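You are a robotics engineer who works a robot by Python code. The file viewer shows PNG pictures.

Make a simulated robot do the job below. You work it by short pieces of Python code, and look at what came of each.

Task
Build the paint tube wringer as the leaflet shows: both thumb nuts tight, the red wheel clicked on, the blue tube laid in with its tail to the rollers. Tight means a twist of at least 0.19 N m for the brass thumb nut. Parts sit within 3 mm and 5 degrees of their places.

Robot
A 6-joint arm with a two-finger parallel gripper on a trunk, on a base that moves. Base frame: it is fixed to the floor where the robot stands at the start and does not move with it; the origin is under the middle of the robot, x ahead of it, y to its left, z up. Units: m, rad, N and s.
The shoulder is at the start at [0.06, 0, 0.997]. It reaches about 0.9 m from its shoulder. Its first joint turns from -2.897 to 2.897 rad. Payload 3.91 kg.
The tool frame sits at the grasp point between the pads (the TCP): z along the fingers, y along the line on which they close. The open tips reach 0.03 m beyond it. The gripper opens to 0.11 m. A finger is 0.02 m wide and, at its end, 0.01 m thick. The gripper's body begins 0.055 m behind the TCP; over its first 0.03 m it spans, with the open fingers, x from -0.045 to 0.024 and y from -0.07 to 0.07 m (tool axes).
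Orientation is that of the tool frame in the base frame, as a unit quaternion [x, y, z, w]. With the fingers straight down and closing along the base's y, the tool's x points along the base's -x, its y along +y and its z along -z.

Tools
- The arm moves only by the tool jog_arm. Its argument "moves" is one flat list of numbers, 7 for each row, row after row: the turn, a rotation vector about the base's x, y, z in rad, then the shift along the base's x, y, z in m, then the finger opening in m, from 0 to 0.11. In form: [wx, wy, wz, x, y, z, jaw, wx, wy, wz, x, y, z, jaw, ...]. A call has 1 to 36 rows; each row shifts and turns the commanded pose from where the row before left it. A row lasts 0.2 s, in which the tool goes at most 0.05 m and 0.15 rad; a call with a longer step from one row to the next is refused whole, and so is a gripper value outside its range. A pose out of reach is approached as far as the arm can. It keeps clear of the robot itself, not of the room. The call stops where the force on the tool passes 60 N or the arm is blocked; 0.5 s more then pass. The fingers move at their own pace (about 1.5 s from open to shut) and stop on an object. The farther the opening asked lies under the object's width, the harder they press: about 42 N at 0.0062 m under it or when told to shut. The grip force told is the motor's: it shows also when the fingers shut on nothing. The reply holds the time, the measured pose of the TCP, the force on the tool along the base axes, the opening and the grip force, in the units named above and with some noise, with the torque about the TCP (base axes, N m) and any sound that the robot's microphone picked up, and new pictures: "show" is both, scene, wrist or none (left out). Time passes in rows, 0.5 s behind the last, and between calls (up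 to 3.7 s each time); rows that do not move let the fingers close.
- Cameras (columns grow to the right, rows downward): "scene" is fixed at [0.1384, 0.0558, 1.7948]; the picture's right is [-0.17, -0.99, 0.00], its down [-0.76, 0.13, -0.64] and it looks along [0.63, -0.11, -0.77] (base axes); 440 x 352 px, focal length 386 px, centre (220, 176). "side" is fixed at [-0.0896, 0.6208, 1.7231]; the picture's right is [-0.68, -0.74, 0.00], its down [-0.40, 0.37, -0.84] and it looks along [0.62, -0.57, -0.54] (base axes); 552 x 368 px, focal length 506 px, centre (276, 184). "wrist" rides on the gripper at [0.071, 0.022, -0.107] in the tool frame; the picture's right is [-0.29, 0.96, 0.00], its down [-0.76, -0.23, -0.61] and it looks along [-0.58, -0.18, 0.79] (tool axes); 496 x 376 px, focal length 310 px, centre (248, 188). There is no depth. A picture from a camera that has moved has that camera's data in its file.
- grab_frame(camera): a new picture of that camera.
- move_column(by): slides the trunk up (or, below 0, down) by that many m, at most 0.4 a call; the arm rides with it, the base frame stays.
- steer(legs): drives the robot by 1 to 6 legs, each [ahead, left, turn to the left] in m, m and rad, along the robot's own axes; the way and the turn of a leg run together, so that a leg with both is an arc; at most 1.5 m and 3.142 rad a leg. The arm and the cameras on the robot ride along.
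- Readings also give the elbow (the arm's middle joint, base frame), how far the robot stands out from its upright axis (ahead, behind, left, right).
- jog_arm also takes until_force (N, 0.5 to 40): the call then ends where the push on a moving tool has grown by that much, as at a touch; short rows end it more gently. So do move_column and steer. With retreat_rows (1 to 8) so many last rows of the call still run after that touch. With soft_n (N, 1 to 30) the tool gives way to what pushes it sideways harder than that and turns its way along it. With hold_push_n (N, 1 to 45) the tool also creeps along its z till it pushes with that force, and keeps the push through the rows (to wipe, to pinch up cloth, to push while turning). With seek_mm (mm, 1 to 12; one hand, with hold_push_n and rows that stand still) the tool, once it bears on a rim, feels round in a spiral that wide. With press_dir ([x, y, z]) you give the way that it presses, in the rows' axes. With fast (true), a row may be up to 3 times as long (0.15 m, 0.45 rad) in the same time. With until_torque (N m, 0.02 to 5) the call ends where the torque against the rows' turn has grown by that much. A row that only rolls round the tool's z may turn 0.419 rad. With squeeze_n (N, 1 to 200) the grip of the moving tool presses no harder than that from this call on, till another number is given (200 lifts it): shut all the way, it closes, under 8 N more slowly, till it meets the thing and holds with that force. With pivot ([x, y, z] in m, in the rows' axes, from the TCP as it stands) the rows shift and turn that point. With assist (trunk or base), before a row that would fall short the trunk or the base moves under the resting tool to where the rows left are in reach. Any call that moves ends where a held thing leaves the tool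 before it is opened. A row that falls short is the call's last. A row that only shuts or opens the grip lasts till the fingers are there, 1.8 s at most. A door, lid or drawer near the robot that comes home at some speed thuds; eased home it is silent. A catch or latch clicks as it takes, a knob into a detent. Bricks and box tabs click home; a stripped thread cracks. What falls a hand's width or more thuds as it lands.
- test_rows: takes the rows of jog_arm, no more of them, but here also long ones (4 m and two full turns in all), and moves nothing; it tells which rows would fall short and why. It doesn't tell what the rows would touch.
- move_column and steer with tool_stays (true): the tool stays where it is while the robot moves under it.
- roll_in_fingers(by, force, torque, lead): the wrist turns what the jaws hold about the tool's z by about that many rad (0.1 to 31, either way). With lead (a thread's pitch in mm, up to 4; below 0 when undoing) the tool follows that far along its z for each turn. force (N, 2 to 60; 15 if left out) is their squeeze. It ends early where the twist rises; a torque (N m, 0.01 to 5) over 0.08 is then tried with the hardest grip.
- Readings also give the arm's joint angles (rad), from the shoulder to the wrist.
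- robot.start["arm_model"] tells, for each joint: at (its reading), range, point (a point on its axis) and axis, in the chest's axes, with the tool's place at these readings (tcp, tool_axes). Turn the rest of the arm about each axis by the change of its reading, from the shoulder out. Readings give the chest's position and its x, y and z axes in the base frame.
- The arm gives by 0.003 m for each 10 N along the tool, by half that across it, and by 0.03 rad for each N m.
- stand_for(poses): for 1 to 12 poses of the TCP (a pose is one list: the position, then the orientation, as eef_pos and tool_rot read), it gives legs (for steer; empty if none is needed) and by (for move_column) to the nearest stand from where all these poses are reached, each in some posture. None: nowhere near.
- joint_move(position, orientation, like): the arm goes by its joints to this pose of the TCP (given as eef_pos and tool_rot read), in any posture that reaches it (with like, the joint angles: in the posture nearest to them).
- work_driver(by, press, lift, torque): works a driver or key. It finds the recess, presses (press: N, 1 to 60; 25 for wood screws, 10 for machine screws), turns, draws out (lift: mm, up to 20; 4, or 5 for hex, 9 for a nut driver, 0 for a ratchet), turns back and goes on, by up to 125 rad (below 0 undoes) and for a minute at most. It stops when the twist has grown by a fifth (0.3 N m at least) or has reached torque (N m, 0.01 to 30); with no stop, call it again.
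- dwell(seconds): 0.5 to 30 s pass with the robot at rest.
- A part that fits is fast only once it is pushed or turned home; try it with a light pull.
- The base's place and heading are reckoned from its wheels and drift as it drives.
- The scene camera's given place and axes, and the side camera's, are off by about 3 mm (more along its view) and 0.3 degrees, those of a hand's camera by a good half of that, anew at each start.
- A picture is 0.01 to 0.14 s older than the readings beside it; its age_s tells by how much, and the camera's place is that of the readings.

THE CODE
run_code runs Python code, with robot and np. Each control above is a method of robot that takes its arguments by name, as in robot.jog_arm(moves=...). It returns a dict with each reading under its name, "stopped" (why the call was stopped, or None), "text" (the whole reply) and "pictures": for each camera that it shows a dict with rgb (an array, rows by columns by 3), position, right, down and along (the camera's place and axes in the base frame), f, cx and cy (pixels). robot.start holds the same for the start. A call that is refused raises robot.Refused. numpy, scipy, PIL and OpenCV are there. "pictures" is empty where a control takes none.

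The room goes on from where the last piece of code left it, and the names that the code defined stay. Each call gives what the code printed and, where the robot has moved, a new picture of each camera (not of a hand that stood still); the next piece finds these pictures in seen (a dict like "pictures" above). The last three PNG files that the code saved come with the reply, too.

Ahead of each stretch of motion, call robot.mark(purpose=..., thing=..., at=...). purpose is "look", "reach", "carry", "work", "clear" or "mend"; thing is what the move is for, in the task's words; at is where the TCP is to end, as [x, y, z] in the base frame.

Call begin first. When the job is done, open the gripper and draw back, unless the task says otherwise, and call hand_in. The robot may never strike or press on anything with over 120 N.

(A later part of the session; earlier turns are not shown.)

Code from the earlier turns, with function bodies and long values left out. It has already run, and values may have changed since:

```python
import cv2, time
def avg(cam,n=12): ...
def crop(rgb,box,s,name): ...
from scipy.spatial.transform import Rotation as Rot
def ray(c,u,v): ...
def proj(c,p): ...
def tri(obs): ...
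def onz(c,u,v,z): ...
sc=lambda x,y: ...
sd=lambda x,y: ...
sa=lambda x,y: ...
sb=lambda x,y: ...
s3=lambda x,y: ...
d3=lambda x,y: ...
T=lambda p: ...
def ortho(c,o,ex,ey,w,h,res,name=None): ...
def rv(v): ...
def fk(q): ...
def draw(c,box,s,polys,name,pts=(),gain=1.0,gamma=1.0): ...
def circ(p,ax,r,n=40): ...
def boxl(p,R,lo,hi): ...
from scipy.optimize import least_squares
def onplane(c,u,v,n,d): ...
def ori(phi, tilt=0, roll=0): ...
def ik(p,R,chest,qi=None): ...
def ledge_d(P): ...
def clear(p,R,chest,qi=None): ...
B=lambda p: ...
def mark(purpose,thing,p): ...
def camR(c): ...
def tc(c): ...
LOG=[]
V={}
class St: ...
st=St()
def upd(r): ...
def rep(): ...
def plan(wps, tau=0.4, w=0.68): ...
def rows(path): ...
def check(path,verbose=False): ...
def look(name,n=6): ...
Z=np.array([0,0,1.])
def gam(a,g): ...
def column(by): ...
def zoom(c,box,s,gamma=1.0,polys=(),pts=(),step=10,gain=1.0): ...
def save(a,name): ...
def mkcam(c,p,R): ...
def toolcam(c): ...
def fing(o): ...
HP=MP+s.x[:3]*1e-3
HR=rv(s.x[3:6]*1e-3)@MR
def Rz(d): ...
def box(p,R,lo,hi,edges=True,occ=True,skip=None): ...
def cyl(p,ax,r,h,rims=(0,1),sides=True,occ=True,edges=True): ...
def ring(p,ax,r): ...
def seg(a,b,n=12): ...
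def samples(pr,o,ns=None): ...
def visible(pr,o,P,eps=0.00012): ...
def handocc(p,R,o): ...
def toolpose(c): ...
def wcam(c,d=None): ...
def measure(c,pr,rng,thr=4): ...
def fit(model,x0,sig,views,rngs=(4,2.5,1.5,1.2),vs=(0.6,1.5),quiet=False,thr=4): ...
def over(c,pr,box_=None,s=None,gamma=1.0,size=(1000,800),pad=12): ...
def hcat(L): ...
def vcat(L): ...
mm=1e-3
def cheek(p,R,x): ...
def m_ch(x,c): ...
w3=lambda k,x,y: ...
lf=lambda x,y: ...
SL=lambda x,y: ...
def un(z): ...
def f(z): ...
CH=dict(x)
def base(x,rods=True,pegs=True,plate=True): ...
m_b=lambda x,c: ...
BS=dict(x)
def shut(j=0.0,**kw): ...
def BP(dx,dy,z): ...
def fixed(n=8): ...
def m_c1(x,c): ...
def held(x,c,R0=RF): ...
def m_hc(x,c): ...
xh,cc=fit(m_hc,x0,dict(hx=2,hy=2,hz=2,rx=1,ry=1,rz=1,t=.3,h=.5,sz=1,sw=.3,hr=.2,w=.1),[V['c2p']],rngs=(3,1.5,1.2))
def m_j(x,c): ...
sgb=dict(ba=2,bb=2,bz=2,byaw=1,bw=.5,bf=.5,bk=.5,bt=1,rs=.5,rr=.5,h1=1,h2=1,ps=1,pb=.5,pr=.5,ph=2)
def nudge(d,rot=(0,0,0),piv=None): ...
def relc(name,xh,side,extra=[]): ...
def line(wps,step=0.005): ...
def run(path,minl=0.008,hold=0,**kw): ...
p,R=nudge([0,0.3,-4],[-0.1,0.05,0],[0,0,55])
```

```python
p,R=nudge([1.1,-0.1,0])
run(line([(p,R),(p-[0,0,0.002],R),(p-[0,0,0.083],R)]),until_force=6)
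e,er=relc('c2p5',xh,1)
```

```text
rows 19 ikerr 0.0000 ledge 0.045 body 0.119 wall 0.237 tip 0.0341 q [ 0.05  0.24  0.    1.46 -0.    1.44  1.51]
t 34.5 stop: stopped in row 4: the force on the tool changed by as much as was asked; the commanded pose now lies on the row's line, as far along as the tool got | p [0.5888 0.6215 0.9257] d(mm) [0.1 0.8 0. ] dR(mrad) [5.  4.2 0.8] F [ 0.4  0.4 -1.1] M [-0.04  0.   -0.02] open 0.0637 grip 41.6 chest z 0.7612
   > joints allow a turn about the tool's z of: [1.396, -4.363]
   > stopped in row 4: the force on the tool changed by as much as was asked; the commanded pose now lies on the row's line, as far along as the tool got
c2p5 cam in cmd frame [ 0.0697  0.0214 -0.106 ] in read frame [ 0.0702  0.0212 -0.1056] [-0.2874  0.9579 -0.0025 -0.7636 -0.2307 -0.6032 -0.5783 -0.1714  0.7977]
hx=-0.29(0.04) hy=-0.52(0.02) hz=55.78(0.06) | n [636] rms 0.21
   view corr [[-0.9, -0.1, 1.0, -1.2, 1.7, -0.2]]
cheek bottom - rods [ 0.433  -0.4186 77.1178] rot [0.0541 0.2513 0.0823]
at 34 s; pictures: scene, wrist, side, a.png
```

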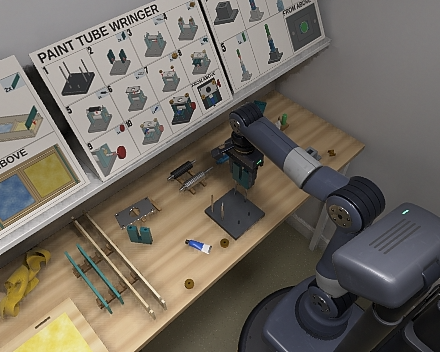

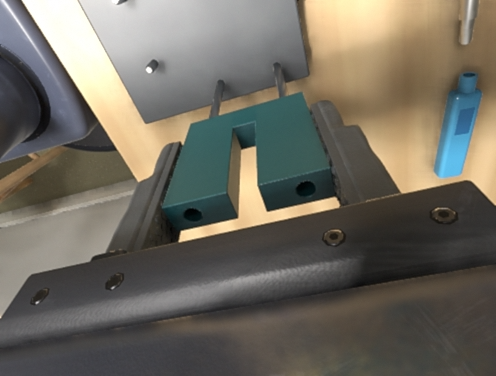

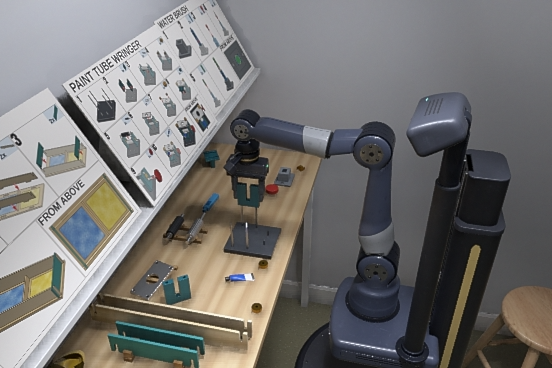

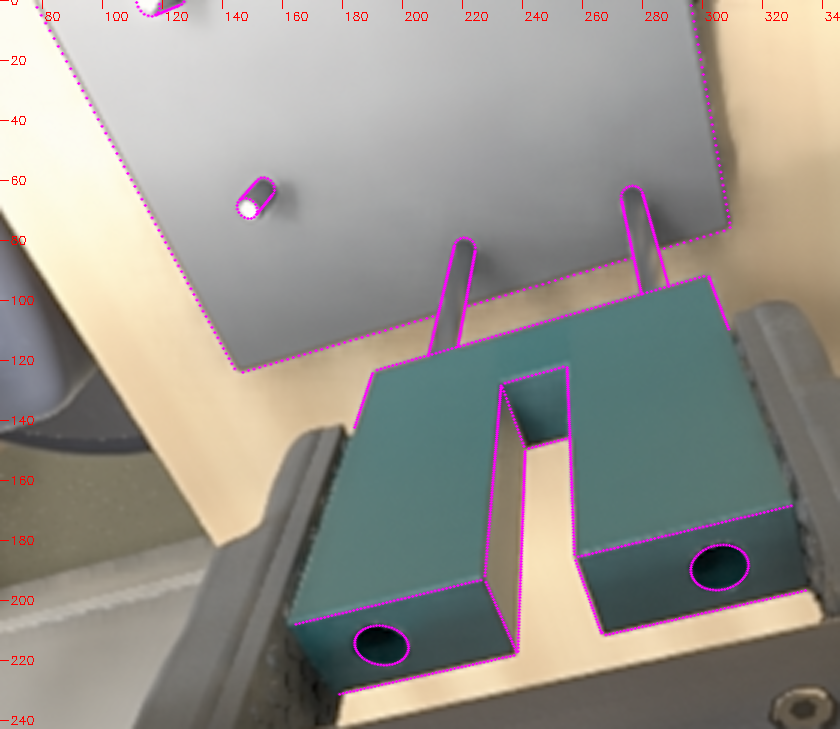

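```python
from scipy.sparse import lil_matrix
def gfit(model,x0,sig,views,rngs=(2,1.5,1.2),vs=(0.6,1.5),he=(1.5,3,0.002),extra=None):
    keys=list(x0);xa=np.array([x0[k] for k in keys],float);sg=np.array([sig.get(k,0) for k in keys],float);fr=np.where(sg>0)[0];nf=len(fr)
    for c in views: c.setdefault('hold',{});wcam(c)
    z=np.zeros(nf+7+6*len(views))
    def un(z):
        x=xa.copy();x[fr]+=z[:nf]*sg[fr];hp=HP+z[nf:nf+3]*he[0]*mm;hr=rv(z[nf+3:nf+6]*he[1]*mm)@HR;cs=[]
        for i,c in enumerate(views):
            d=z[nf+7+6*i:nf+13+6*i]*np.repeat(vs,3)*mm;p=c['tp'][0]+d[:3];R=rv(d[3:])@c['tp'][1]
            q=mkcam(c,p+R@hp,R@hr);q['tp']=(p,R);q['f']=c['f']*(1+z[nf+6]*he[2]);cs.append(q)
        return dict(zip(keys,x)),cs,hp,hr
    for rng in rngs:
        x,cs,_,_=un(z);ms=[measure(c,model(x,c),rng) for c in cs]
        def f(z):
            x,cs,hp,hr=un(z);r=[]
            for c,m in zip(cs,ms):
                P=samples(model(x,c),c['position'],m['cnt'])[0][m['ok']]
                e=((proj(c,P)-m['tg'])*m['n']).sum(1);k=rng/3.5
                r.append(np.sign(e)*k*np.sqrt(np.log1p((e/k)**2))*m['w']/0.8)
            return np.r_[np.concatenate(r),z,extra(x) if extra else []]
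        nr=len(f(z));Sp=lil_matrix((nr,len(z)),dtype=int);Sp[:,:nf+7]=1;o=0
        for i,m in enumerate(ms): n=int(m['ok'].sum());Sp[o:o+n,nf+7+6*i:nf+13+6*i]=1;o+=n
        for j in range(len(z)): Sp[o+j,j]=1
        from scipy.optimize._numdiff import approx_derivative,group_columns
        Sp=Sp.tocsr();gr=group_columns(Sp)
        s=least_squares(f,z,jac=lambda z:approx_derivative(f,z,method='2-point',abs_step=1e-6,sparsity=(Sp,gr)).toarray(),max_nfev=10);z=s.x
    x,cs,hp,hr=un(z);sd=np.sqrt(np.diag(np.linalg.inv(s.jac.T@s.jac)))
    print(' '.join('%s=%.2f(%.2f)'%(keys[j],x[keys[j]],sd[i]*sg[j]) for i,j in enumerate(fr)))
    hs_=np.r_[np.repeat(he[:2],3),he[2]*1e3];print('he',z[nf:nf+7]*hs_,sd[nf:nf+7]*hs_,'cost',s.cost)
    print(np.round(z[nf+7:].reshape(-1,6)*np.repeat(vs,3),1))
    return x,cs,hp,hr
for k in V: V[k]['name']=k
def m_all(x,c):
    n=c['name'];L=[]
    if n in('w1','c2hi','drop') or n.startswith('c2p'): L+=base(x)
    if n.startswith('c2p'): L+=cheek(*held(x,c),x)
    if n in('c2hi','c2','c2g'): L+=m_ch(x,c)
    if n in('drop','c2g2'): L+=cheek(np.array([x['a2'],x['b2'],x['z']])*mm,Rz(x['yaw2']),x)
    return L
x0=dict(xh);x0.update(BS);x0.update(a2=301,b2=540.4,yaw2=24.4,hs=44,z=777)
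sg=dict(sgb,hx=2,hy=1,hz=2,rx=.5,ry=.5,rz=.5,t=.5,h=1,sz=1,sw=.3,hr=.2,w=.15,hs=.3,a=2,b=2,yaw=1,a1=2,b1=2,yaw1=1,a2=2,b2=2,yaw2=1,z=3)
t0=time.time()
vv=[V[k] for k in('c2p5','c2p4','c2p','w1','c2hi','c2','c2g','drop','c2g2')]
x,cc,hp,hr=gfit(m_all,x0,sg,vv,extra=lambda x:[x['hy']/0.15,x['rx']/0.05,x['rz']/0.05])
print(time.time()-t0)
for c in cc[:3]:
    ph,Rh=held(x,c);print((ph-np.array([x['ba'],x['bb'],x['bz']])*mm-Rz(x['byaw'])@[x['rs']/2*mm,0,0])*1e3,np.degrees(Rot.from_matrix(Rh@Rz(180+x['byaw']).T).as_rotvec()))
a,b=fixed()
save(hcat([zoom(a,(220,140,270,210),14,0.8),zoom(b,(222,165,272,235),14,0.8)]),'a.png')
```

```text
a=230.55(0.58) b=574.14(0.37) z=776.71(1.06) yaw=20.45(0.12) a1=272.21(0.61) b1=722.91(0.45) yaw1=37.80(0.40) w=63.80(0.11) t=13.22(0.05) h=72.17(0.23) sw=11.44(0.04) sz=20.59(0.19) hs=44.16(0.09) hr=3.46(0.03) hx=0.66(0.55) hy=-0.08(0.14) hz=55.71(1.00) rx=0.01(0.04) ry=-0.23(0.09) rz=-0.02(0.04) ba=537.98(0.53) bb=622.36(0.31) bz=793.28(1.05) byaw=-0.58(0.08) bw=129.02(0.24) bf=94.62(0.19) bk=43.59(0.13) bt=13.44(0.33) rs=99.49(0.26) rr=2.71(0.04) h1=92.82(0.83) h2=86.38(0.88) ps=42.76(0.22) pb=64.15(0.23) pr=2.30(0.08) ph=16.67(0.64) a2=299.61(0.60) b2=540.53(0.39) yaw2=24.21(0.11)
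he [ 1.069   0.4891 -0.182  -0.5161 -0.644   2.0114 -0.3614] [0.5959 0.2049 1.0016 0.7584 1.1057 0.9158 1.5407] cost 181.88239321424362
[[-0.4 -0.5  0.6 -0.8  0.6  0.1]
 [-0.6  0.4 -0.4  0.4  0.6 -0.2]
 [ 0.1  0.4 -0.   0.9 -0.4 -0.2]
 [ 0.5  0.3 -0.1  0.2 -1.1 -0.4]
 [-0.1 -0.3 -0.  -0.9  0.6 -0.5]
 [-0.2  0.4  0.3  0.8  0.4 -0.5]
 [ 0.7 -0.5 -0.5 -0.1 -1.7  0.4]
 [-0.1  0.2  0.   0.1 -0.5 -0.7]
 [ 0.3 -0.4  0.1  0.1  0.4  0.2]]
26.653600454330444
[ 0.3464 -0.4059 77.019 ] [0.1801 0.3298 0.1698]
[-0.117   0.1618 77.4092] [ 0.309  -0.0721  0.1285]
[ -0.5848   1.5408 102.3782] [-0.0025  0.4462  0.1105]
at 34 s; pictures: a.png
```

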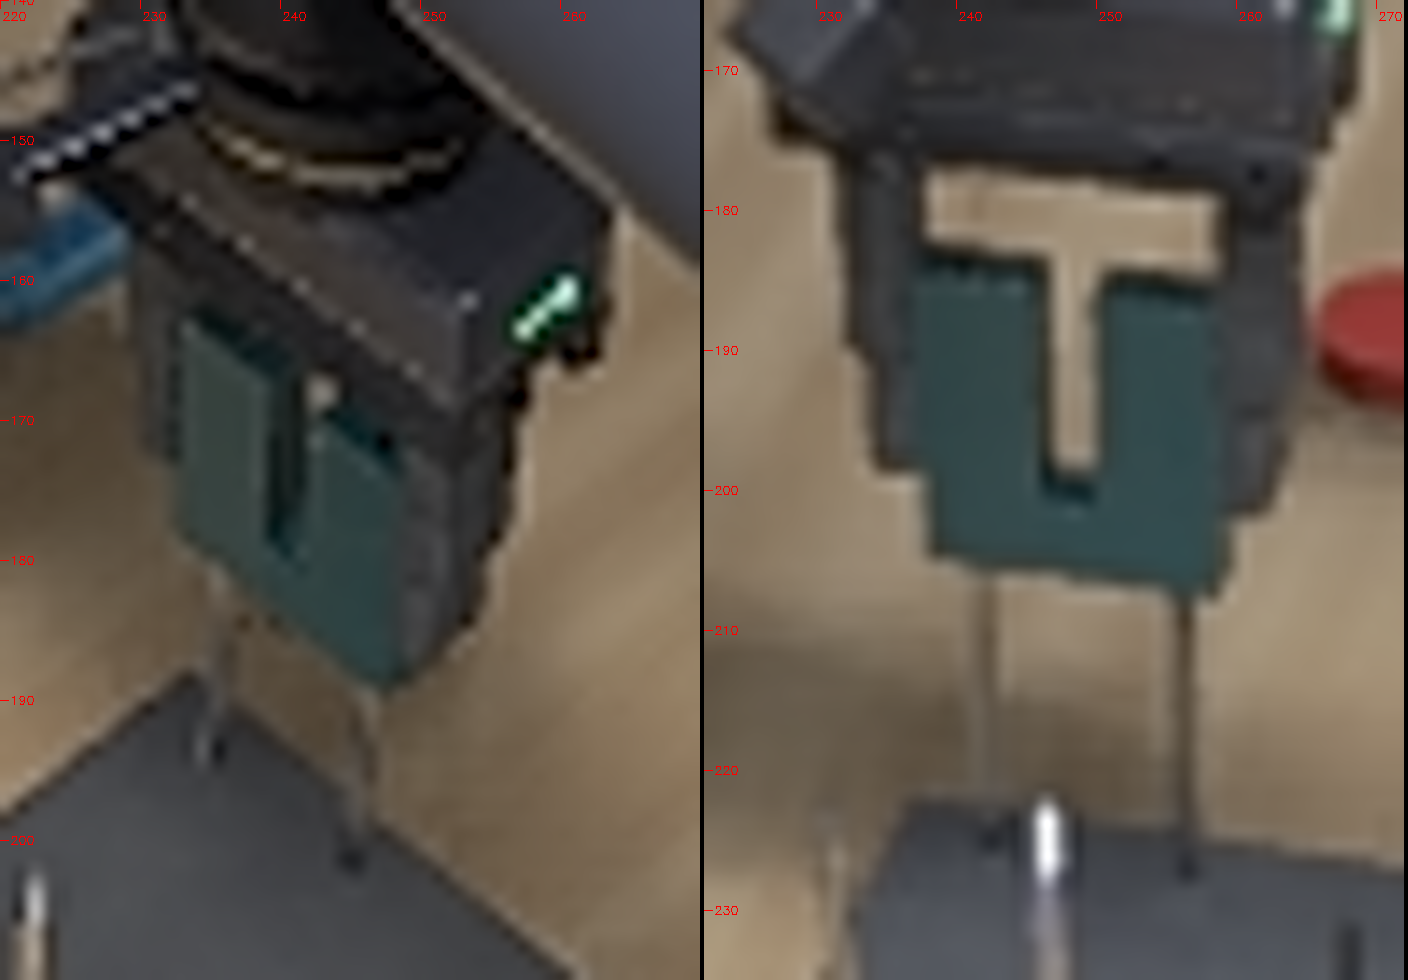

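```python
GX=dict(x);HP=hp.copy();HR=hr.copy();BS.update({k:x[k] for k in BS});xh.update({k:x[k] for k in xh});CH.update({k:x[k] for k in CH})
def seek(n=8,w=1.5,rowsn=5,**kw):
    r=robot.jog_arm(moves=[0,0,0,0,0,0,st.jaw]*rowsn,hold_push_n=n,seek_mm=w,**kw);upd(r);rep();st.cp=st.p.copy();LOG.append((st.cp.copy(),st.cR.copy(),r));return r
mark('work','teal side cheek',BP(0.05,0,0.849))
seek()
e,er=relc('c2p6',xh,1)
```

```text
t 49.3 stop: stopped in row 5: it sank and bears again, or is held from two sides; the commanded pose is now the measured one | p [0.5887 0.6197 0.8494] d(mm) [  0.   -1.1 -76.3] dR(mrad) [ -2.1   0.5 -26. ] F [ 3.  -1.2 -0.9] M [0.03 0.06 0.04] open 0.0637 grip 42.0 chest z 0.7612
   > mean force: [-1.26, 1.17, 2.38]
   > joints allow a turn about the tool's z of: [1.396, -4.538]
   > the tool went since the first touch: [-0.0003, 0.0004, 0.0003]
   > stopped in row 5: it sank and bears again, or is held from two sides; the commanded pose is now the measured one
c2p6 cam in cmd frame [ 0.0683  0.0264 -0.1051] in read frame [ 0.069   0.0244 -0.1051] [-0.3168  0.9485  0.0032 -0.7547 -0.25   -0.6065 -0.5745 -0.1945  0.7951]
hx=0.66(0.05) hy=-0.03(0.03) hz=55.69(0.07) | n [481] rms 0.22
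   view corr [[-0.8, 0.5, 0.0, -0.3, 0.9, -0.6]]
cheek bottom - rods [ 0.5184 -0.0533 -0.1006] rot [-0.1795  0.1739 -1.5216]
at 49 s; pictures: scene, wrist, side, a.png
```

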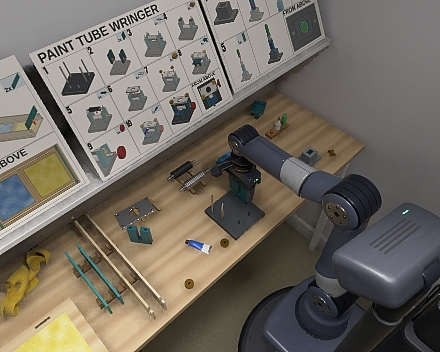

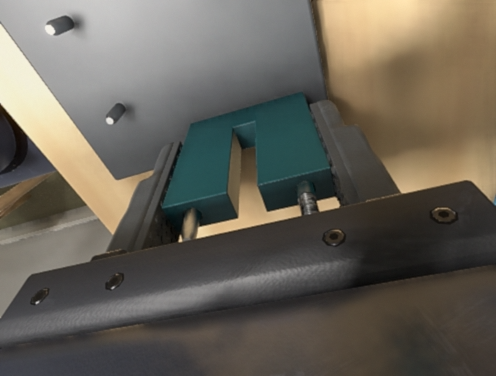

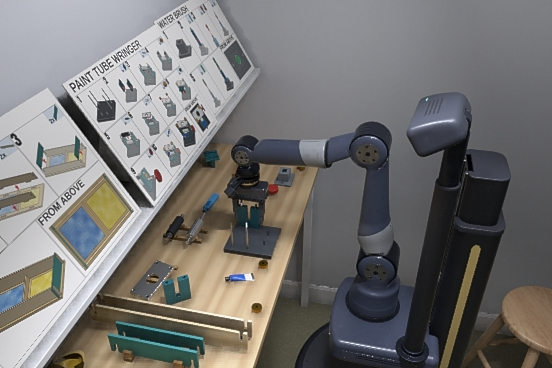

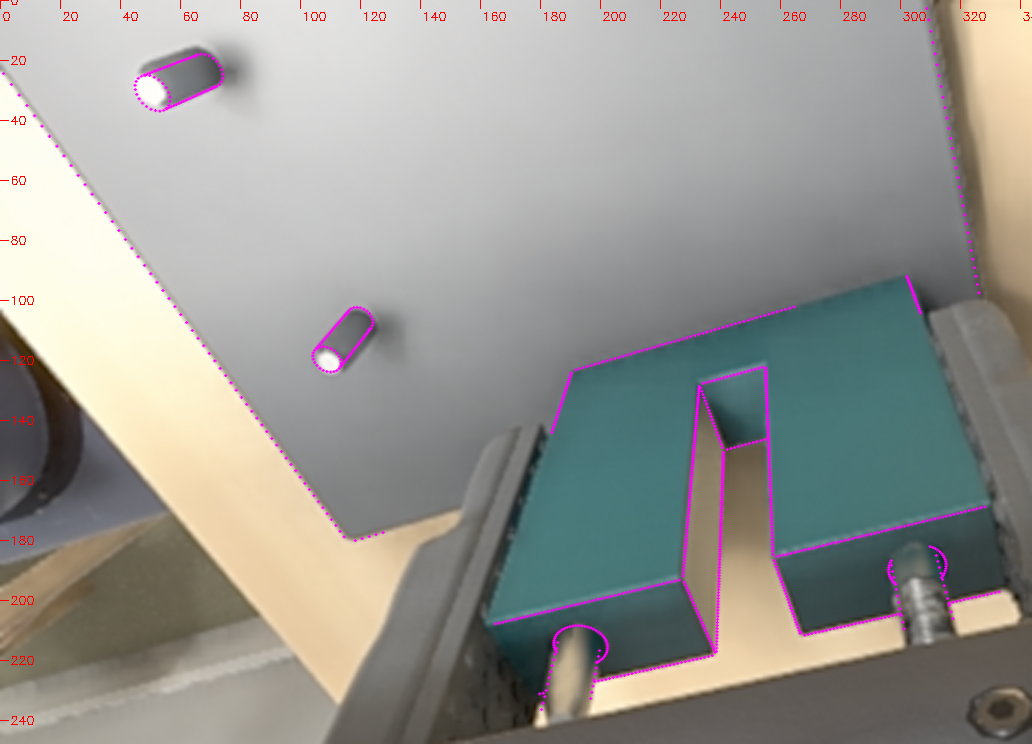

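```python
def m_all(x,c):
    n=c['name'];L=[]
    if n in('w1','c2hi','drop') or n.startswith('c2p'): L+=base(x)
    if n.startswith('c2p'): L+=cheek(*held(x,c),x)
    if n in('c2hi','c2','c2g'): L+=m_ch(x,c)
    if n in('drop','c2g2'): L+=cheek(np.array([x['a2'],x['b2'],x['z']])*mm,Rz(x['yaw2']),x)
    return L
for k in V: V[k]['name']=k
vv=[V[k] for k in('c2p6','c2p5','c2p4','c2p','w1','c2hi','c2','c2g','drop','c2g2')]
x,cc,hp,hr=gfit(m_all,dict(GX,ps=44,pr=2.6),sg,vv,he=(0.8,1.5,0.001),extra=lambda x:[x['hy']/0.15,x['rx']/0.05,x['rz']/0.05])
for c in cc[:4]:
    ph,Rh=held(x,c);print((ph-np.array([x['ba'],x['bb'],x['bz']])*mm-Rz(x['byaw'])@[x['rs']/2*mm,0,0])*1e3,np.degrees(Rot.from_matrix(Rh@Rz(180+x['byaw']).T).as_rotvec()))
c=cc[0]
save(vcat([hcat([zoom(c,(165,195,215,250),13,0.6,step=5),zoom(c,(282,168,332,223),13,0.6,step=5)]),hcat([over(c,m_all(x,c),(35,5,85,45),13),over(c,m_all(x,c),(90,93,140,133),13)])]),'a.png')
```

```text
a=230.30(0.52) b=574.10(0.35) z=776.83(0.83) yaw=20.43(0.12) a1=271.94(0.55) b1=722.79(0.44) yaw1=37.78(0.40) w=63.74(0.10) t=13.20(0.04) h=72.11(0.22) sw=11.43(0.04) sz=20.60(0.18) hs=44.11(0.08) hr=3.45(0.02) hx=0.96(0.47) hy=-0.05(0.14) hz=55.62(0.73) rx=0.01(0.04) ry=-0.22(0.09) rz=-0.02(0.04) ba=537.59(0.48) bb=622.26(0.28) bz=793.67(0.79) byaw=-0.60(0.08) bw=129.45(0.24) bf=94.44(0.19) bk=43.43(0.12) bt=13.40(0.34) rs=99.82(0.27) rr=2.71(0.04) h1=92.60(0.86) h2=86.67(0.91) ps=43.80(0.16) pb=64.20(0.20) pr=2.33(0.06) ph=16.47(0.42) a2=299.31(0.54) b2=540.53(0.37) yaw2=24.20(0.11)
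he [ 0.267   0.0191  0.0743  0.0824 -0.187   0.1424 -0.2136] [0.4842 0.1887 0.6843 0.6654 0.8658 0.7835 0.9096] cost 200.55581853454814
[[-0.4  0.3  0.1 -0.5  0.4 -0.2]
 [-0.2 -0.7  0.5 -0.9  0.3  0.2]
 [-0.4  0.2 -0.5  0.2  0.4 -0. ]
 [ 0.3  0.3 -0.1  0.8 -0.7 -0.1]
 [ 0.4  0.3 -0.   0.1 -0.6 -0.3]
 [-0.3 -0.3 -0.  -0.8  0.6 -0.4]
 [-0.2  0.4  0.3  0.9  0.4 -0.4]
 [ 0.7 -0.4 -0.5 -0.  -1.6  0.3]
 [-0.2  0.2  0.   0.2 -0.4 -0.6]
 [ 0.3 -0.3  0.2  0.1  0.5  0.1]]
[ 0.8688 -0.1622 -0.3939] [-0.1876  0.1339 -1.4736]
[ 0.4909 -0.4529 76.6086] [0.1786 0.3063 0.2048]
[ 0.0317  0.1397 77.0217] [ 0.3033 -0.0929  0.1634]
[ -0.5123   1.5317 102.0226] [-0.0048  0.4176  0.1398]
at 49 s; pictures: a.png
```

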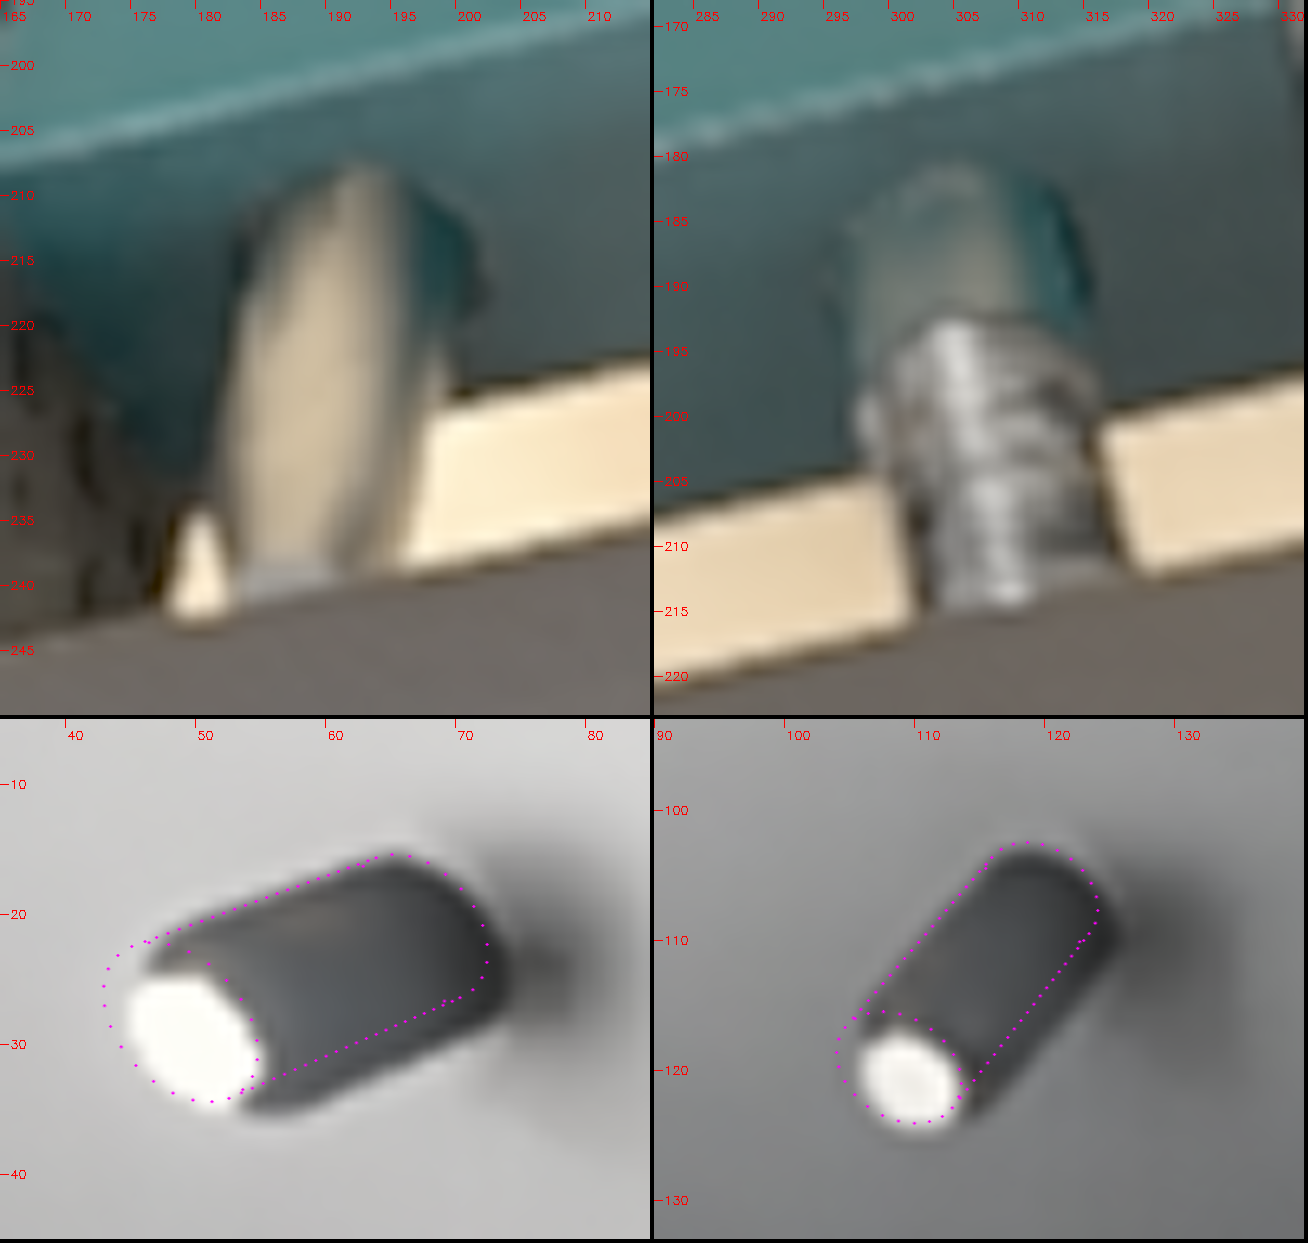

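```python
def base(x,rods=True,pegs=True,plate=True):
    p=np.array([x['ba'],x['bb'],x['bz']])*mm;R=Rz(x['byaw'])
    L=[box(p,R,np.array([-x['bw']/2,-x['bf'],-x['bt']])*mm,np.array([x['bw']/2,x['bk'],0])*mm,edges=plate)]
    for sx in(-1,1):
        for sy in(-1,1):
            q=p+R@[sx*x['rs']/2*mm,sy*x['hs']/2*mm,0]
            L.append(cyl(q,Z,x['rr']*mm,0.077,rims=(0,),edges=rods))
            L.append(cyl(q+0.077*Z,Z,0.0025,((x['h1'] if sx==sy else x['h2'])-77)*mm,rims=(),edges=rods and sx==sy))
        q=p+R@[sx*x['ps']/2*mm,-x['pb']*mm,0]
        L.append(cyl(q,Z,x['pr']*mm,(x['ph']-2.5)*mm,rims=(0,),edges=pegs))
        if pegs: L.append(ring(q+x['ph']*mm*Z,Z,x['pr2']*mm))
    return L
x,cc,hp,hr=gfit(m_all,dict(x,ps=44,pr=2.85,rr=3,pr2=1.95,ba=x['ba']+0.5,ph=16),dict(sg,pr2=.2,rr=.1,pr=.15),vv,he=(0.8,1.5,0.001),rngs=(1.5,1.2,1.0),extra=lambda x:[x['hy']/0.15,x['rx']/0.05,x['rz']/0.05])
for c in cc[:4]:
    ph,Rh=held(x,c);print((ph-np.array([x['ba'],x['bb'],x['bz']])*mm-Rz(x['byaw'])@[x['rs']/2*mm,0,0])*1e3,np.degrees(Rot.from_matrix(Rh@Rz(180+x['byaw']).T).as_rotvec()))
GX=dict(x);HP=hp.copy();HR=hr.copy();BS['pr2']=2;BS.update({k:x[k] for k in BS});xh.update({k:x[k] for k in xh});CH.update({k:x[k] for k in CH})
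c=cc[0];save(hcat([over(c,m_all(x,c),(35,5,85,45),13),over(c,m_all(x,c),(90,93,140,133),13)]),'b.png')
st.cp,st.cR=toolpose(V['c2p6'])
g=np.array([0.2722,0.7226,0.8245]);ph1=-180+37.8;RB=ori(ph1,-35);pB=g-0.075*RB[:,2]
mark('clear','teal side cheek',st.cp+[0,0,0.085])
shut(0.078)
mark('reach','second teal side cheek',g)
run(plan([(st.cp+[0,0,0.095],None,None,0.12),([0.36,0.62,0.95],ori(-160,-18),None,0.22),(pB,RB,None,0.15)]))
c=look('c1a');c['name']='c1a'
x,cc=fit(m_c1,dict(CH,a=CH['a1'],b=CH['b1'],yaw=CH['yaw1']),dict(a=2,b=2,yaw=2,z=1),[c,V['c2'],V['c2hi']]);CX=x
save(over(cc[0],m_c1(x,cc[0])),'a.png')
```

```text
a=230.02(0.52) b=574.02(0.36) z=776.85(0.83) yaw=20.42(0.12) a1=271.71(0.55) b1=722.77(0.44) yaw1=37.76(0.41) w=63.76(0.11) t=13.21(0.05) h=72.14(0.22) sw=11.45(0.04) sz=20.64(0.18) hs=44.19(0.09) hr=3.45(0.03) hx=1.24(0.47) hy=-0.05(0.14) hz=55.60(0.73) rx=0.00(0.04) ry=-0.23(0.09) rz=-0.03(0.04) ba=537.67(0.48) bb=622.20(0.28) bz=793.18(0.79) byaw=-0.53(0.08) bw=129.07(0.24) bf=94.61(0.19) bk=43.59(0.12) bt=13.48(0.34) rs=99.68(0.28) rr=2.83(0.04) h1=92.60(1.00) h2=86.67(1.00) ps=44.12(0.14) pb=64.35(0.21) pr=2.91(0.05) ph=16.22(0.37) a2=299.10(0.55) b2=540.35(0.38) yaw2=24.19(0.11) pr2=1.91(0.08)
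he [ 0.598   0.0294 -0.085  -0.0141 -0.1547  0.2483 -0.1245] [0.4882 0.1904 0.6843 0.6752 0.8729 0.7892 0.9108] cost 166.2677477030579
[[-0.6  0.3 -0.2  0.4  0.2 -0.5]
 [-0.2 -0.6  0.6 -1.   0.4  0.3]
 [-0.4  0.3 -0.4  0.2  0.4  0.1]
 [ 0.4  0.3 -0.   0.9 -0.3 -0. ]
 [ 0.4  0.2 -0.1  0.3 -0.8 -0.4]
 [-0.2 -0.3  0.  -0.8  0.6 -0.3]
 [-0.2  0.4  0.3  0.8  0.3 -0.4]
 [ 0.7 -0.4 -0.5 -0.  -1.6  0.3]
 [-0.1  0.1  0.1  0.  -0.4 -0.7]
 [ 0.3 -0.4  0.2  0.1  0.2  0.1]]
[ 0.3993 -0.1476 -0.1014] [-0.1283  0.1424 -1.5618]
[ 0.1441 -0.3298 77.243 ] [0.1804 0.3227 0.1351]
[-0.3289  0.2464 77.6412] [ 0.3118 -0.0789  0.0933]
[ -0.7131   1.5797 102.5675] [0.0094 0.4575 0.0684]
t 49.9 stop: None | p [0.5885 0.6211 0.8489] d(mm) [-1.2 -0.3  0.1] dR(mrad) [-0.8  0.   0.8] F [ 0.3  0.2 -1.4] M [-0.02  0.    0.04] open 0.0776 grip 0.0 chest z 0.7613
   > mean force: [0.29, -1.51, -0.06]
   > joints allow a turn about the tool's z of: [1.396, -4.538]
rows 17 ikerr 0.0000 ledge 0.039 body 0.131 wall 0.184 tip 0.0461 q [-0.84  0.78  0.    0.67 -0.61  1.76  1.63]
t 53.8 stop: None | p [0.2355 0.6962 0.8838] d(mm) [-2.7 -0.  -2.1] dR(mrad) [ 0.3 -0.5 -2.6] F [ 0.1 -0.1  0.6] M [-0.03  0.02 -0.01] open 0.0776 grip 0.1 chest z 0.7616
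   > joints allow a turn about the tool's z of: [1.222, -4.538]
c1a cam in cmd frame [ 0.0734  0.0239 -0.1056] in read frame [ 0.0705  0.022  -0.1062] [-0.2924  0.9563  0.0019 -0.7574 -0.2305 -0.6108 -0.5837 -0.1801  0.7918]
a=271.99(0.41) b=722.96(0.41) z=776.44(0.42) yaw=37.28(0.16) | n [368, 128, 159] rms 0.23
   view corr [[0.1, -0.1, -0.5, -0.7, 1.2, 0.6], [0.0, 0.3, 0.6, 0.5, 0.7, -0.3], [-0.1, -0.3, 0.1, -0.8, 0.4, -0.3]]
at 54 s; pictures: scene, wrist, side, b.png, a.png
```

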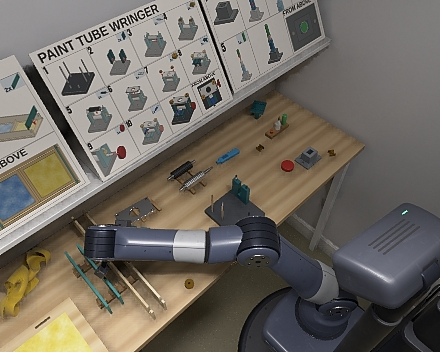

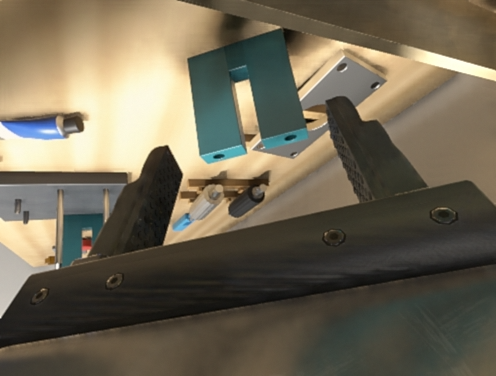

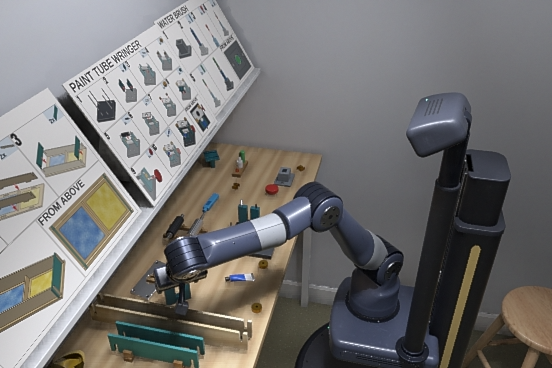

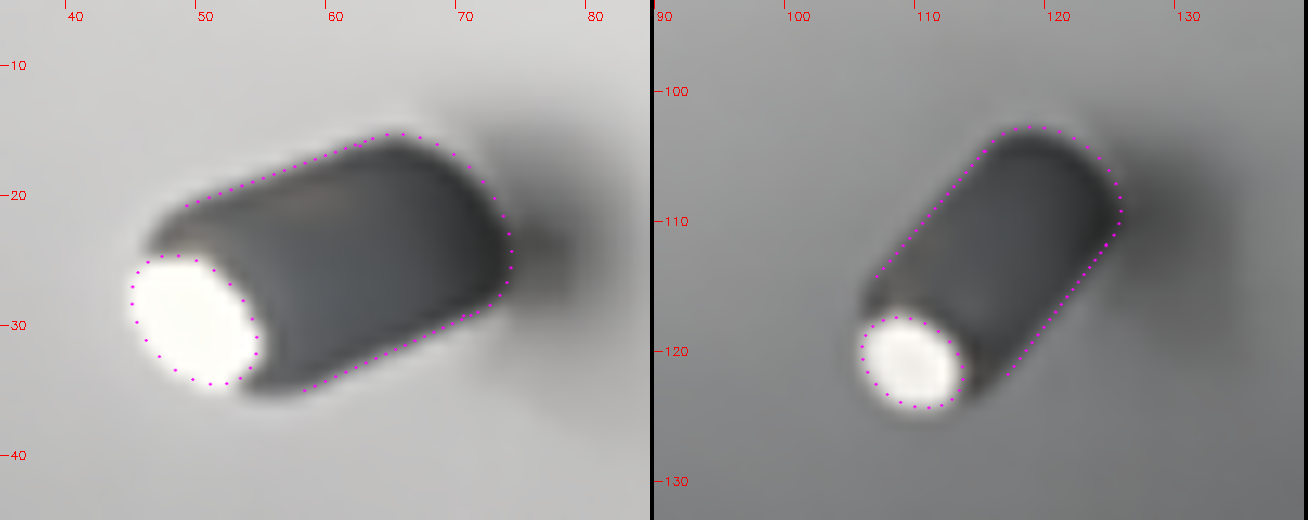

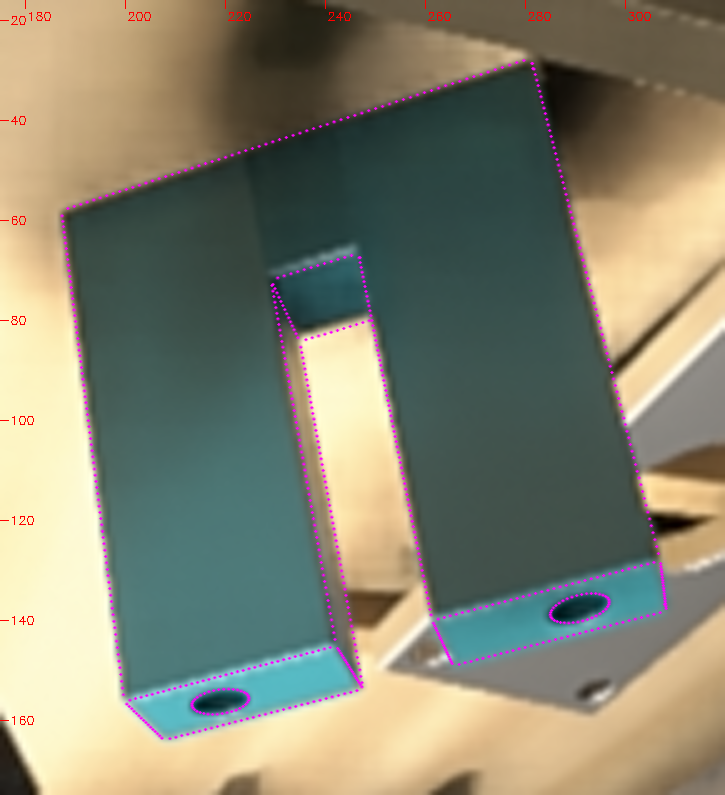

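```python
ZT=0.777
def sync(c,k=1.0):
    p,R=c['tp'];d=p-st.cp;dr=Rot.from_matrix(R@st.cR.T).as_rotvec();print('sync',d*1e3,dr*1e3)
    st.cp=st.cp+k*d;st.cR=rv(k*dr)@st.cR
sync(cc[0],0.8)
g=np.array([0.2720,0.7229,0.8245]);ph1=-180+37.4;Rg=ori(ph1)
pa=plan([(g+[-0.006,-0.0045,0.008],ori(ph1,-20),None,0.1),(g,Rg,None,0.05)],w=0.5)
o=check(pa,True)
run(pa,minl=0.015)
c=look('c1g');c['name']='c1g'
x,cc=fit(m_c1,CX,dict(a=2,b=2,yaw=2,z=1),[c,V['c1a']])
p,R=cc[0]['tp'];e=R.T@(np.array([x['a'],x['b'],x['z']])*mm-p);print('cheek in tool',e,Rot.from_matrix(R@ori(-180+x['yaw']).T).as_rotvec())
assert np.abs(e[:2]).max()<0.0025
shut(0.0)
```

```text
sync [-2.7662  0.556  -2.2487] [-0.5119  0.0111 -2.3226]
[0.2383 0.6983 0.8802] [-0.83  0.77  0.    0.68 -0.59  1.75  1.64] [0.    0.045 0.129 0.181 0.073]
[0.2448 0.703  0.869 ] [-0.8   0.76  0.    0.71 -0.53  1.71  1.63] [0.    0.037 0.125 0.174 0.061]
[0.2538 0.7096 0.8534] [-0.75  0.76  0.    0.75 -0.45  1.66  1.62] [0.    0.029 0.115 0.164 0.045]
[0.262  0.7155 0.8395] [-0.71  0.75  0.    0.78 -0.37  1.62  1.59] [0.    0.024 0.105 0.156 0.031]
[0.2668 0.719  0.8316] [-0.67  0.75  0.    0.79 -0.28  1.6   1.56] [0.    0.02  0.101 0.149 0.023]
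[0.2688 0.7205 0.8288] [-0.63  0.75  0.    0.78 -0.19  1.6   1.52] [0.    0.018 0.101 0.144 0.02 ]
[0.2704 0.7217 0.8266] [-0.59  0.76  0.    0.77 -0.09  1.6   1.49] [0.    0.02  0.102 0.139 0.019]
[0.2716 0.7226 0.8251] [-0.56  0.76  0.    0.77 -0.02  1.61  1.46] [0.    0.021 0.102 0.136 0.018]
[0.272  0.7229 0.8245] [-0.55  0.76  0.    0.77  0.    1.61  1.45] [0.    0.021 0.103 0.135 0.018]
rows 9 ikerr 0.0000 ledge 0.018 body 0.101 wall 0.135 tip 0.0175 q [-0.55  0.76  0.    0.77  0.    1.61  1.45]
rows 9 ikerr 0.0000 ledge 0.018 body 0.101 wall 0.135 tip 0.0175 q [-0.55  0.76  0.    0.77  0.    1.61  1.45]
t 56.7 stop: None | p [0.2735 0.7231 0.8252] d(mm) [1.5 0.2 0.7] dR(mrad) [ 0.  -0.  -0.7] F [ 0.5  0.2 -0.9] M [-0.01 -0.02  0.03] open 0.0776 grip 0.0 chest z 0.7616
   > joints allow a turn about the tool's z of: [1.396, -4.363]
c1g cam in cmd frame [ 0.0683  0.0198 -0.1071] in read frame [ 0.0696  0.0205 -0.1064] [-0.2912  0.9566  0.0002 -0.7595 -0.2311 -0.608  -0.5816 -0.1772  0.794 ]
a=271.87(0.42) b=722.53(0.42) z=777.08(0.40) yaw=37.32(0.10) | n [440, 368] rms 0.27
   view corr [[0.0, 0.5, -0.4, -0.6, 2.9, -0.8], [0.0, -0.5, 0.1, -0.9, 1.2, 0.7]]
cheek in tool [0.0025 0.0001 0.0479] [-0.0011  0.0034 -0.0002]
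t 58.0 stop: None | p [0.2735 0.7226 0.8253] d(mm) [ 1.5 -0.3  0.8] dR(mrad) [ 0.  -0.  -0.7] F [ 1.4 -1.4 -0.1] M [-0.08 -0.04  0.02] open 0.0637 grip 42.2 chest z 0.7616
   > mean force: [0.2, 0.03, 0.06]
   > joints allow a turn about the tool's z of: [1.396, -4.363]
at 58 s; pictures: scene, wrist, side
```

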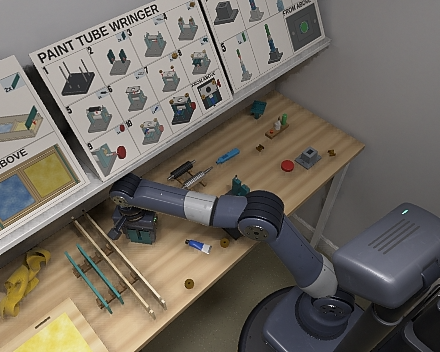

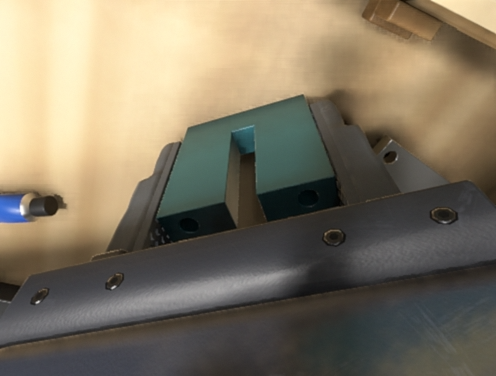

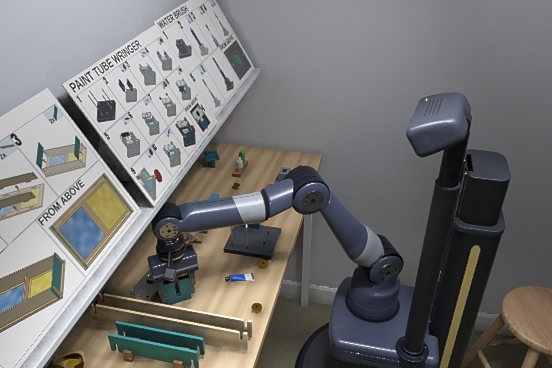

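```python
sync(cc[0],0.7)
Rp=ori(-180+BS['byaw']);t=BP(-BS['rs']/2*mm+0.0025,0,0.9405)
mark('carry','second teal side cheek',BP(-0.0475,0,0.841))
pa=plan([(st.cp+[0,-0.002,0.005],None,None,0.03),([0.28,0.635,0.833],ori(-150),None,0.12),([0.33,0.615,0.885],ori(-163),None,0.17),(t+[-0.045,0,0.01],Rp,None,0.17),(t+[-0.01,0,0.008],Rp,None,0.1),(t,Rp,None,0.04)])
o=check(pa,True)
run(pa,minl=0.007,hold=1)
c=look('c1p');c['name']='c1p'
xh,cc=fit(m_hc,dict(xh,hx=2.5,hy=0,hz=48),dict(hx=2,hy=1,hz=2,rx=.3,ry=1,rz=.3),[c],rngs=(3,1.5,1.2))
e,er=relc('c1p',xh,-1)
```

```text
sync [2.0554 1.1134 0.5081] [-1.1112  3.3495 -1.5397]
[0.2734 0.723  0.8263] [-0.55  0.76  0.    0.77  0.    1.61  1.45] [0.    0.019 0.104 0.135 0.019]
[0.274  0.7146 0.8289] [-0.56  0.73  0.    0.8   0.    1.61  1.47] [0.    0.019 0.107 0.143 0.022]
[0.2754 0.6954 0.8308] [-0.57  0.68  0.    0.89  0.    1.58  1.51] [0.    0.017 0.109 0.162 0.024]
[0.2772 0.6715 0.8317] [-0.59  0.61  0.    0.99  0.    1.54  1.57] [0.    0.022 0.11  0.185 0.025]
[0.2804 0.6486 0.834 ] [-0.61  0.55  0.    1.07  0.    1.52  1.63] [0.    0.035 0.112 0.207 0.027]
[0.2924 0.6319 0.846 ] [-0.61  0.49  0.    1.13  0.    1.52  1.7 ] [0.    0.043 0.124 0.223 0.039]
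[0.3136 0.6219 0.8676] [-0.59  0.43  0.    1.15  0.    1.56  1.77] [0.    0.046 0.146 0.232 0.061]
[0.3389 0.6171 0.8885] [-0.54  0.37  0.    1.16  0.    1.61  1.82] [0.    0.05  0.167 0.237 0.082]
[0.3674 0.6175 0.9063] [-0.49  0.33  0.    1.16  0.    1.65  1.84] [0.    0.051 0.184 0.237 0.099]
[0.3969 0.6194 0.923 ] [-0.42  0.3   0.    1.15  0.    1.69  1.86] [0.    0.054 0.201 0.236 0.116]
[0.426  0.6213 0.939 ] [-0.35  0.28  0.    1.13  0.    1.73  1.87] [0.    0.042 0.217 0.236 0.132]
[0.4514 0.6224 0.948 ] [-0.29  0.26  0.    1.12  0.    1.76  1.85] [0.    0.035 0.226 0.236 0.141]
[0.471  0.6226 0.9486] [-0.25  0.25  0.    1.14  0.    1.75  1.81] [0.    0.034 0.227 0.235 0.142]
[0.4834 0.6226 0.9453] [-0.22  0.24  0.    1.16  0.    1.74  1.78] [0.    0.035 0.223 0.235 0.138]
[0.4887 0.6226 0.9418] [-0.2   0.24  0.    1.17  0.    1.73  1.77] [0.    0.036 0.22  0.235 0.135]
[0.4903 0.6226 0.9405] [-0.2   0.24  0.    1.18  0.    1.73  1.76] [0.    0.036 0.218 0.235 0.133]
rows 16 ikerr 0.0000 ledge 0.017 body 0.104 wall 0.135 tip 0.0193 q [-0.2   0.24  0.    1.18  0.    1.73  1.76]
rows 16 ikerr 0.0000 ledge 0.017 body 0.104 wall 0.135 tip 0.0193 q [-0.2   0.24  0.    1.18  0.    1.73  1.76]
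t 61.5 stop: None | p [0.4908 0.6211 0.9403] d(mm) [ 0.5 -1.5 -0.2] dR(mrad) [ 1.8  0.9 -3.2] F [-0.1  0.3 -1.6] M [ 0.02 -0.01  0.  ] open 0.0637 grip 42.3 chest z 0.7617
   > joints allow a turn about the tool's z of: [1.222, -4.712]
c1p cam in cmd frame [ 0.0694  0.0197 -0.1078] in read frame [ 0.0701  0.0211 -0.1079] [-0.2921  0.9564  0.0009 -0.7598 -0.2314 -0.6075 -0.5808 -0.1781  0.7943]
hx=2.81(0.08) hy=-0.13(0.09) hz=48.62(0.16) rx=0.07(0.07) ry=-0.24(0.06) rz=0.18(0.08) | n [345] rms 0.25
   view corr [[0.0, -0.0, -0.0, 0.0, 0.0, -0.0]]
c1p cam in cmd frame [ 0.0694  0.0197 -0.1078] in read frame [ 0.0701  0.0211 -0.1079] [-0.2921  0.9564  0.0009 -0.7598 -0.2314 -0.6075 -0.5808 -0.1781  0.7943]
hx=2.83(0.05) hy=-0.12(0.03) hz=48.59(0.07) | n [674] rms 0.28
   view corr [[-0.9, -0.2, 0.5, 0.4, -0.3, -1.8]]
cheek bottom - rods [-0.3172 -1.5534 99.9241] rot [-0.013   0.3072 -0.0654]
at 62 s; pictures: scene, wrist, side, a.png
```

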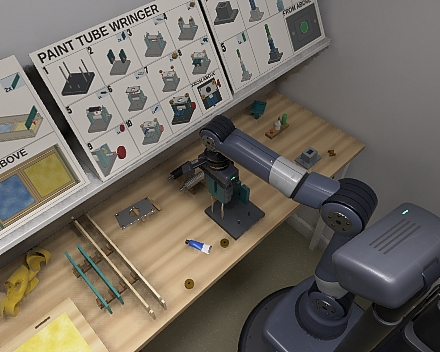

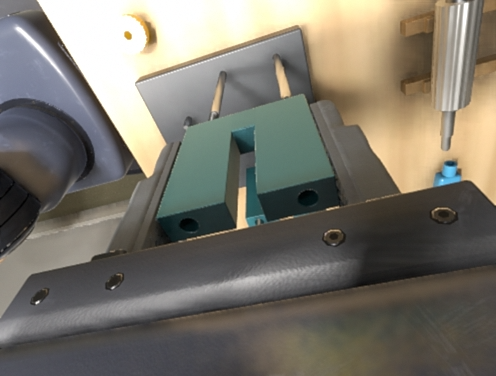

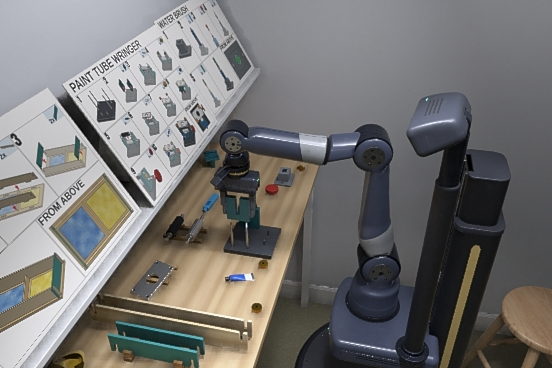

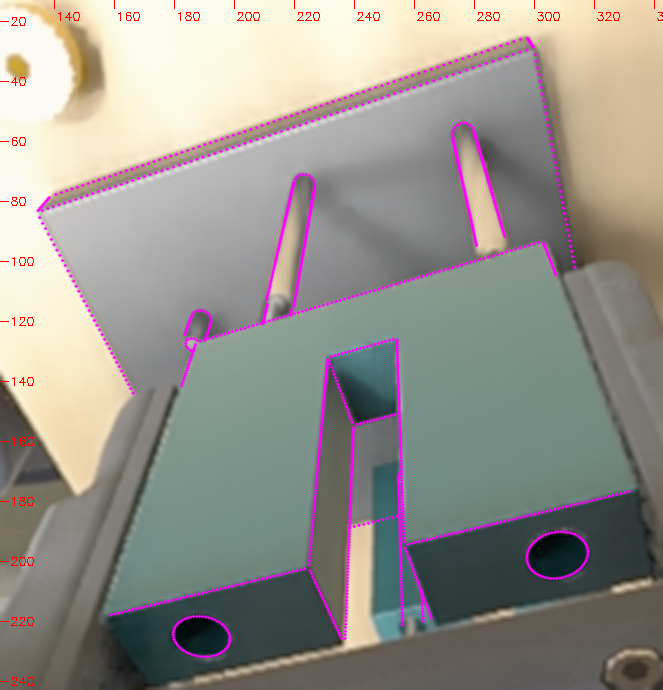

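```python
p,R=nudge([0.7,1.55,-3.5],[0,-0.2,0.05],[2.8,0,48.6])
run(line([(p,R),(p-[0,0,0.003],R),(p-[0,0,0.099],R)]),until_force=5)
e,er=relc('c1p2',xh,-1)
```

```text
rows 22 ikerr 0.0000 ledge 0.037 body 0.116 wall 0.234 tip 0.0310 q [-0.2   0.27  0.    1.45 -0.    1.43  1.76]
t 66.7 stop: stopped in row 22: the force on the tool changed by as much as was asked; the commanded pose now lies on the row's line, as far along as the tool got | p [0.49   0.6225 0.8412] d(mm) [-0.8 -1.7 -0. ] dR(mrad) [ 3.7 -3.6 -4. ] F [-0.4  0.4 -1. ] M [0.   0.02 0.01] open 0.0637 grip 41.7 chest z 0.7616
   > joints allow a turn about the tool's z of: [1.222, -4.712]
   > stopped in row 22: the force on the tool changed by as much as was asked; the commanded pose now lies on the row's line, as far along as the tool got
c1p2 cam in cmd frame [ 0.071   0.0197 -0.1071] in read frame [ 0.0698  0.0215 -0.1073] [-0.2951  0.9554 -0.01   -0.7564 -0.24   -0.6085 -0.5837 -0.1719  0.7935]
hx=2.80(0.06) hy=-0.21(0.03) hz=48.66(0.08) | n [377] rms 0.23
   view corr [[0.5, -1.0, 0.1, -0.3, 0.0, 0.1]]
cheek bottom - rods [ 0.767  -0.3187  0.0234] rot [ 0.291 -0.132 -0.026]
at 67 s; pictures: scene, wrist, side, a.png
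```

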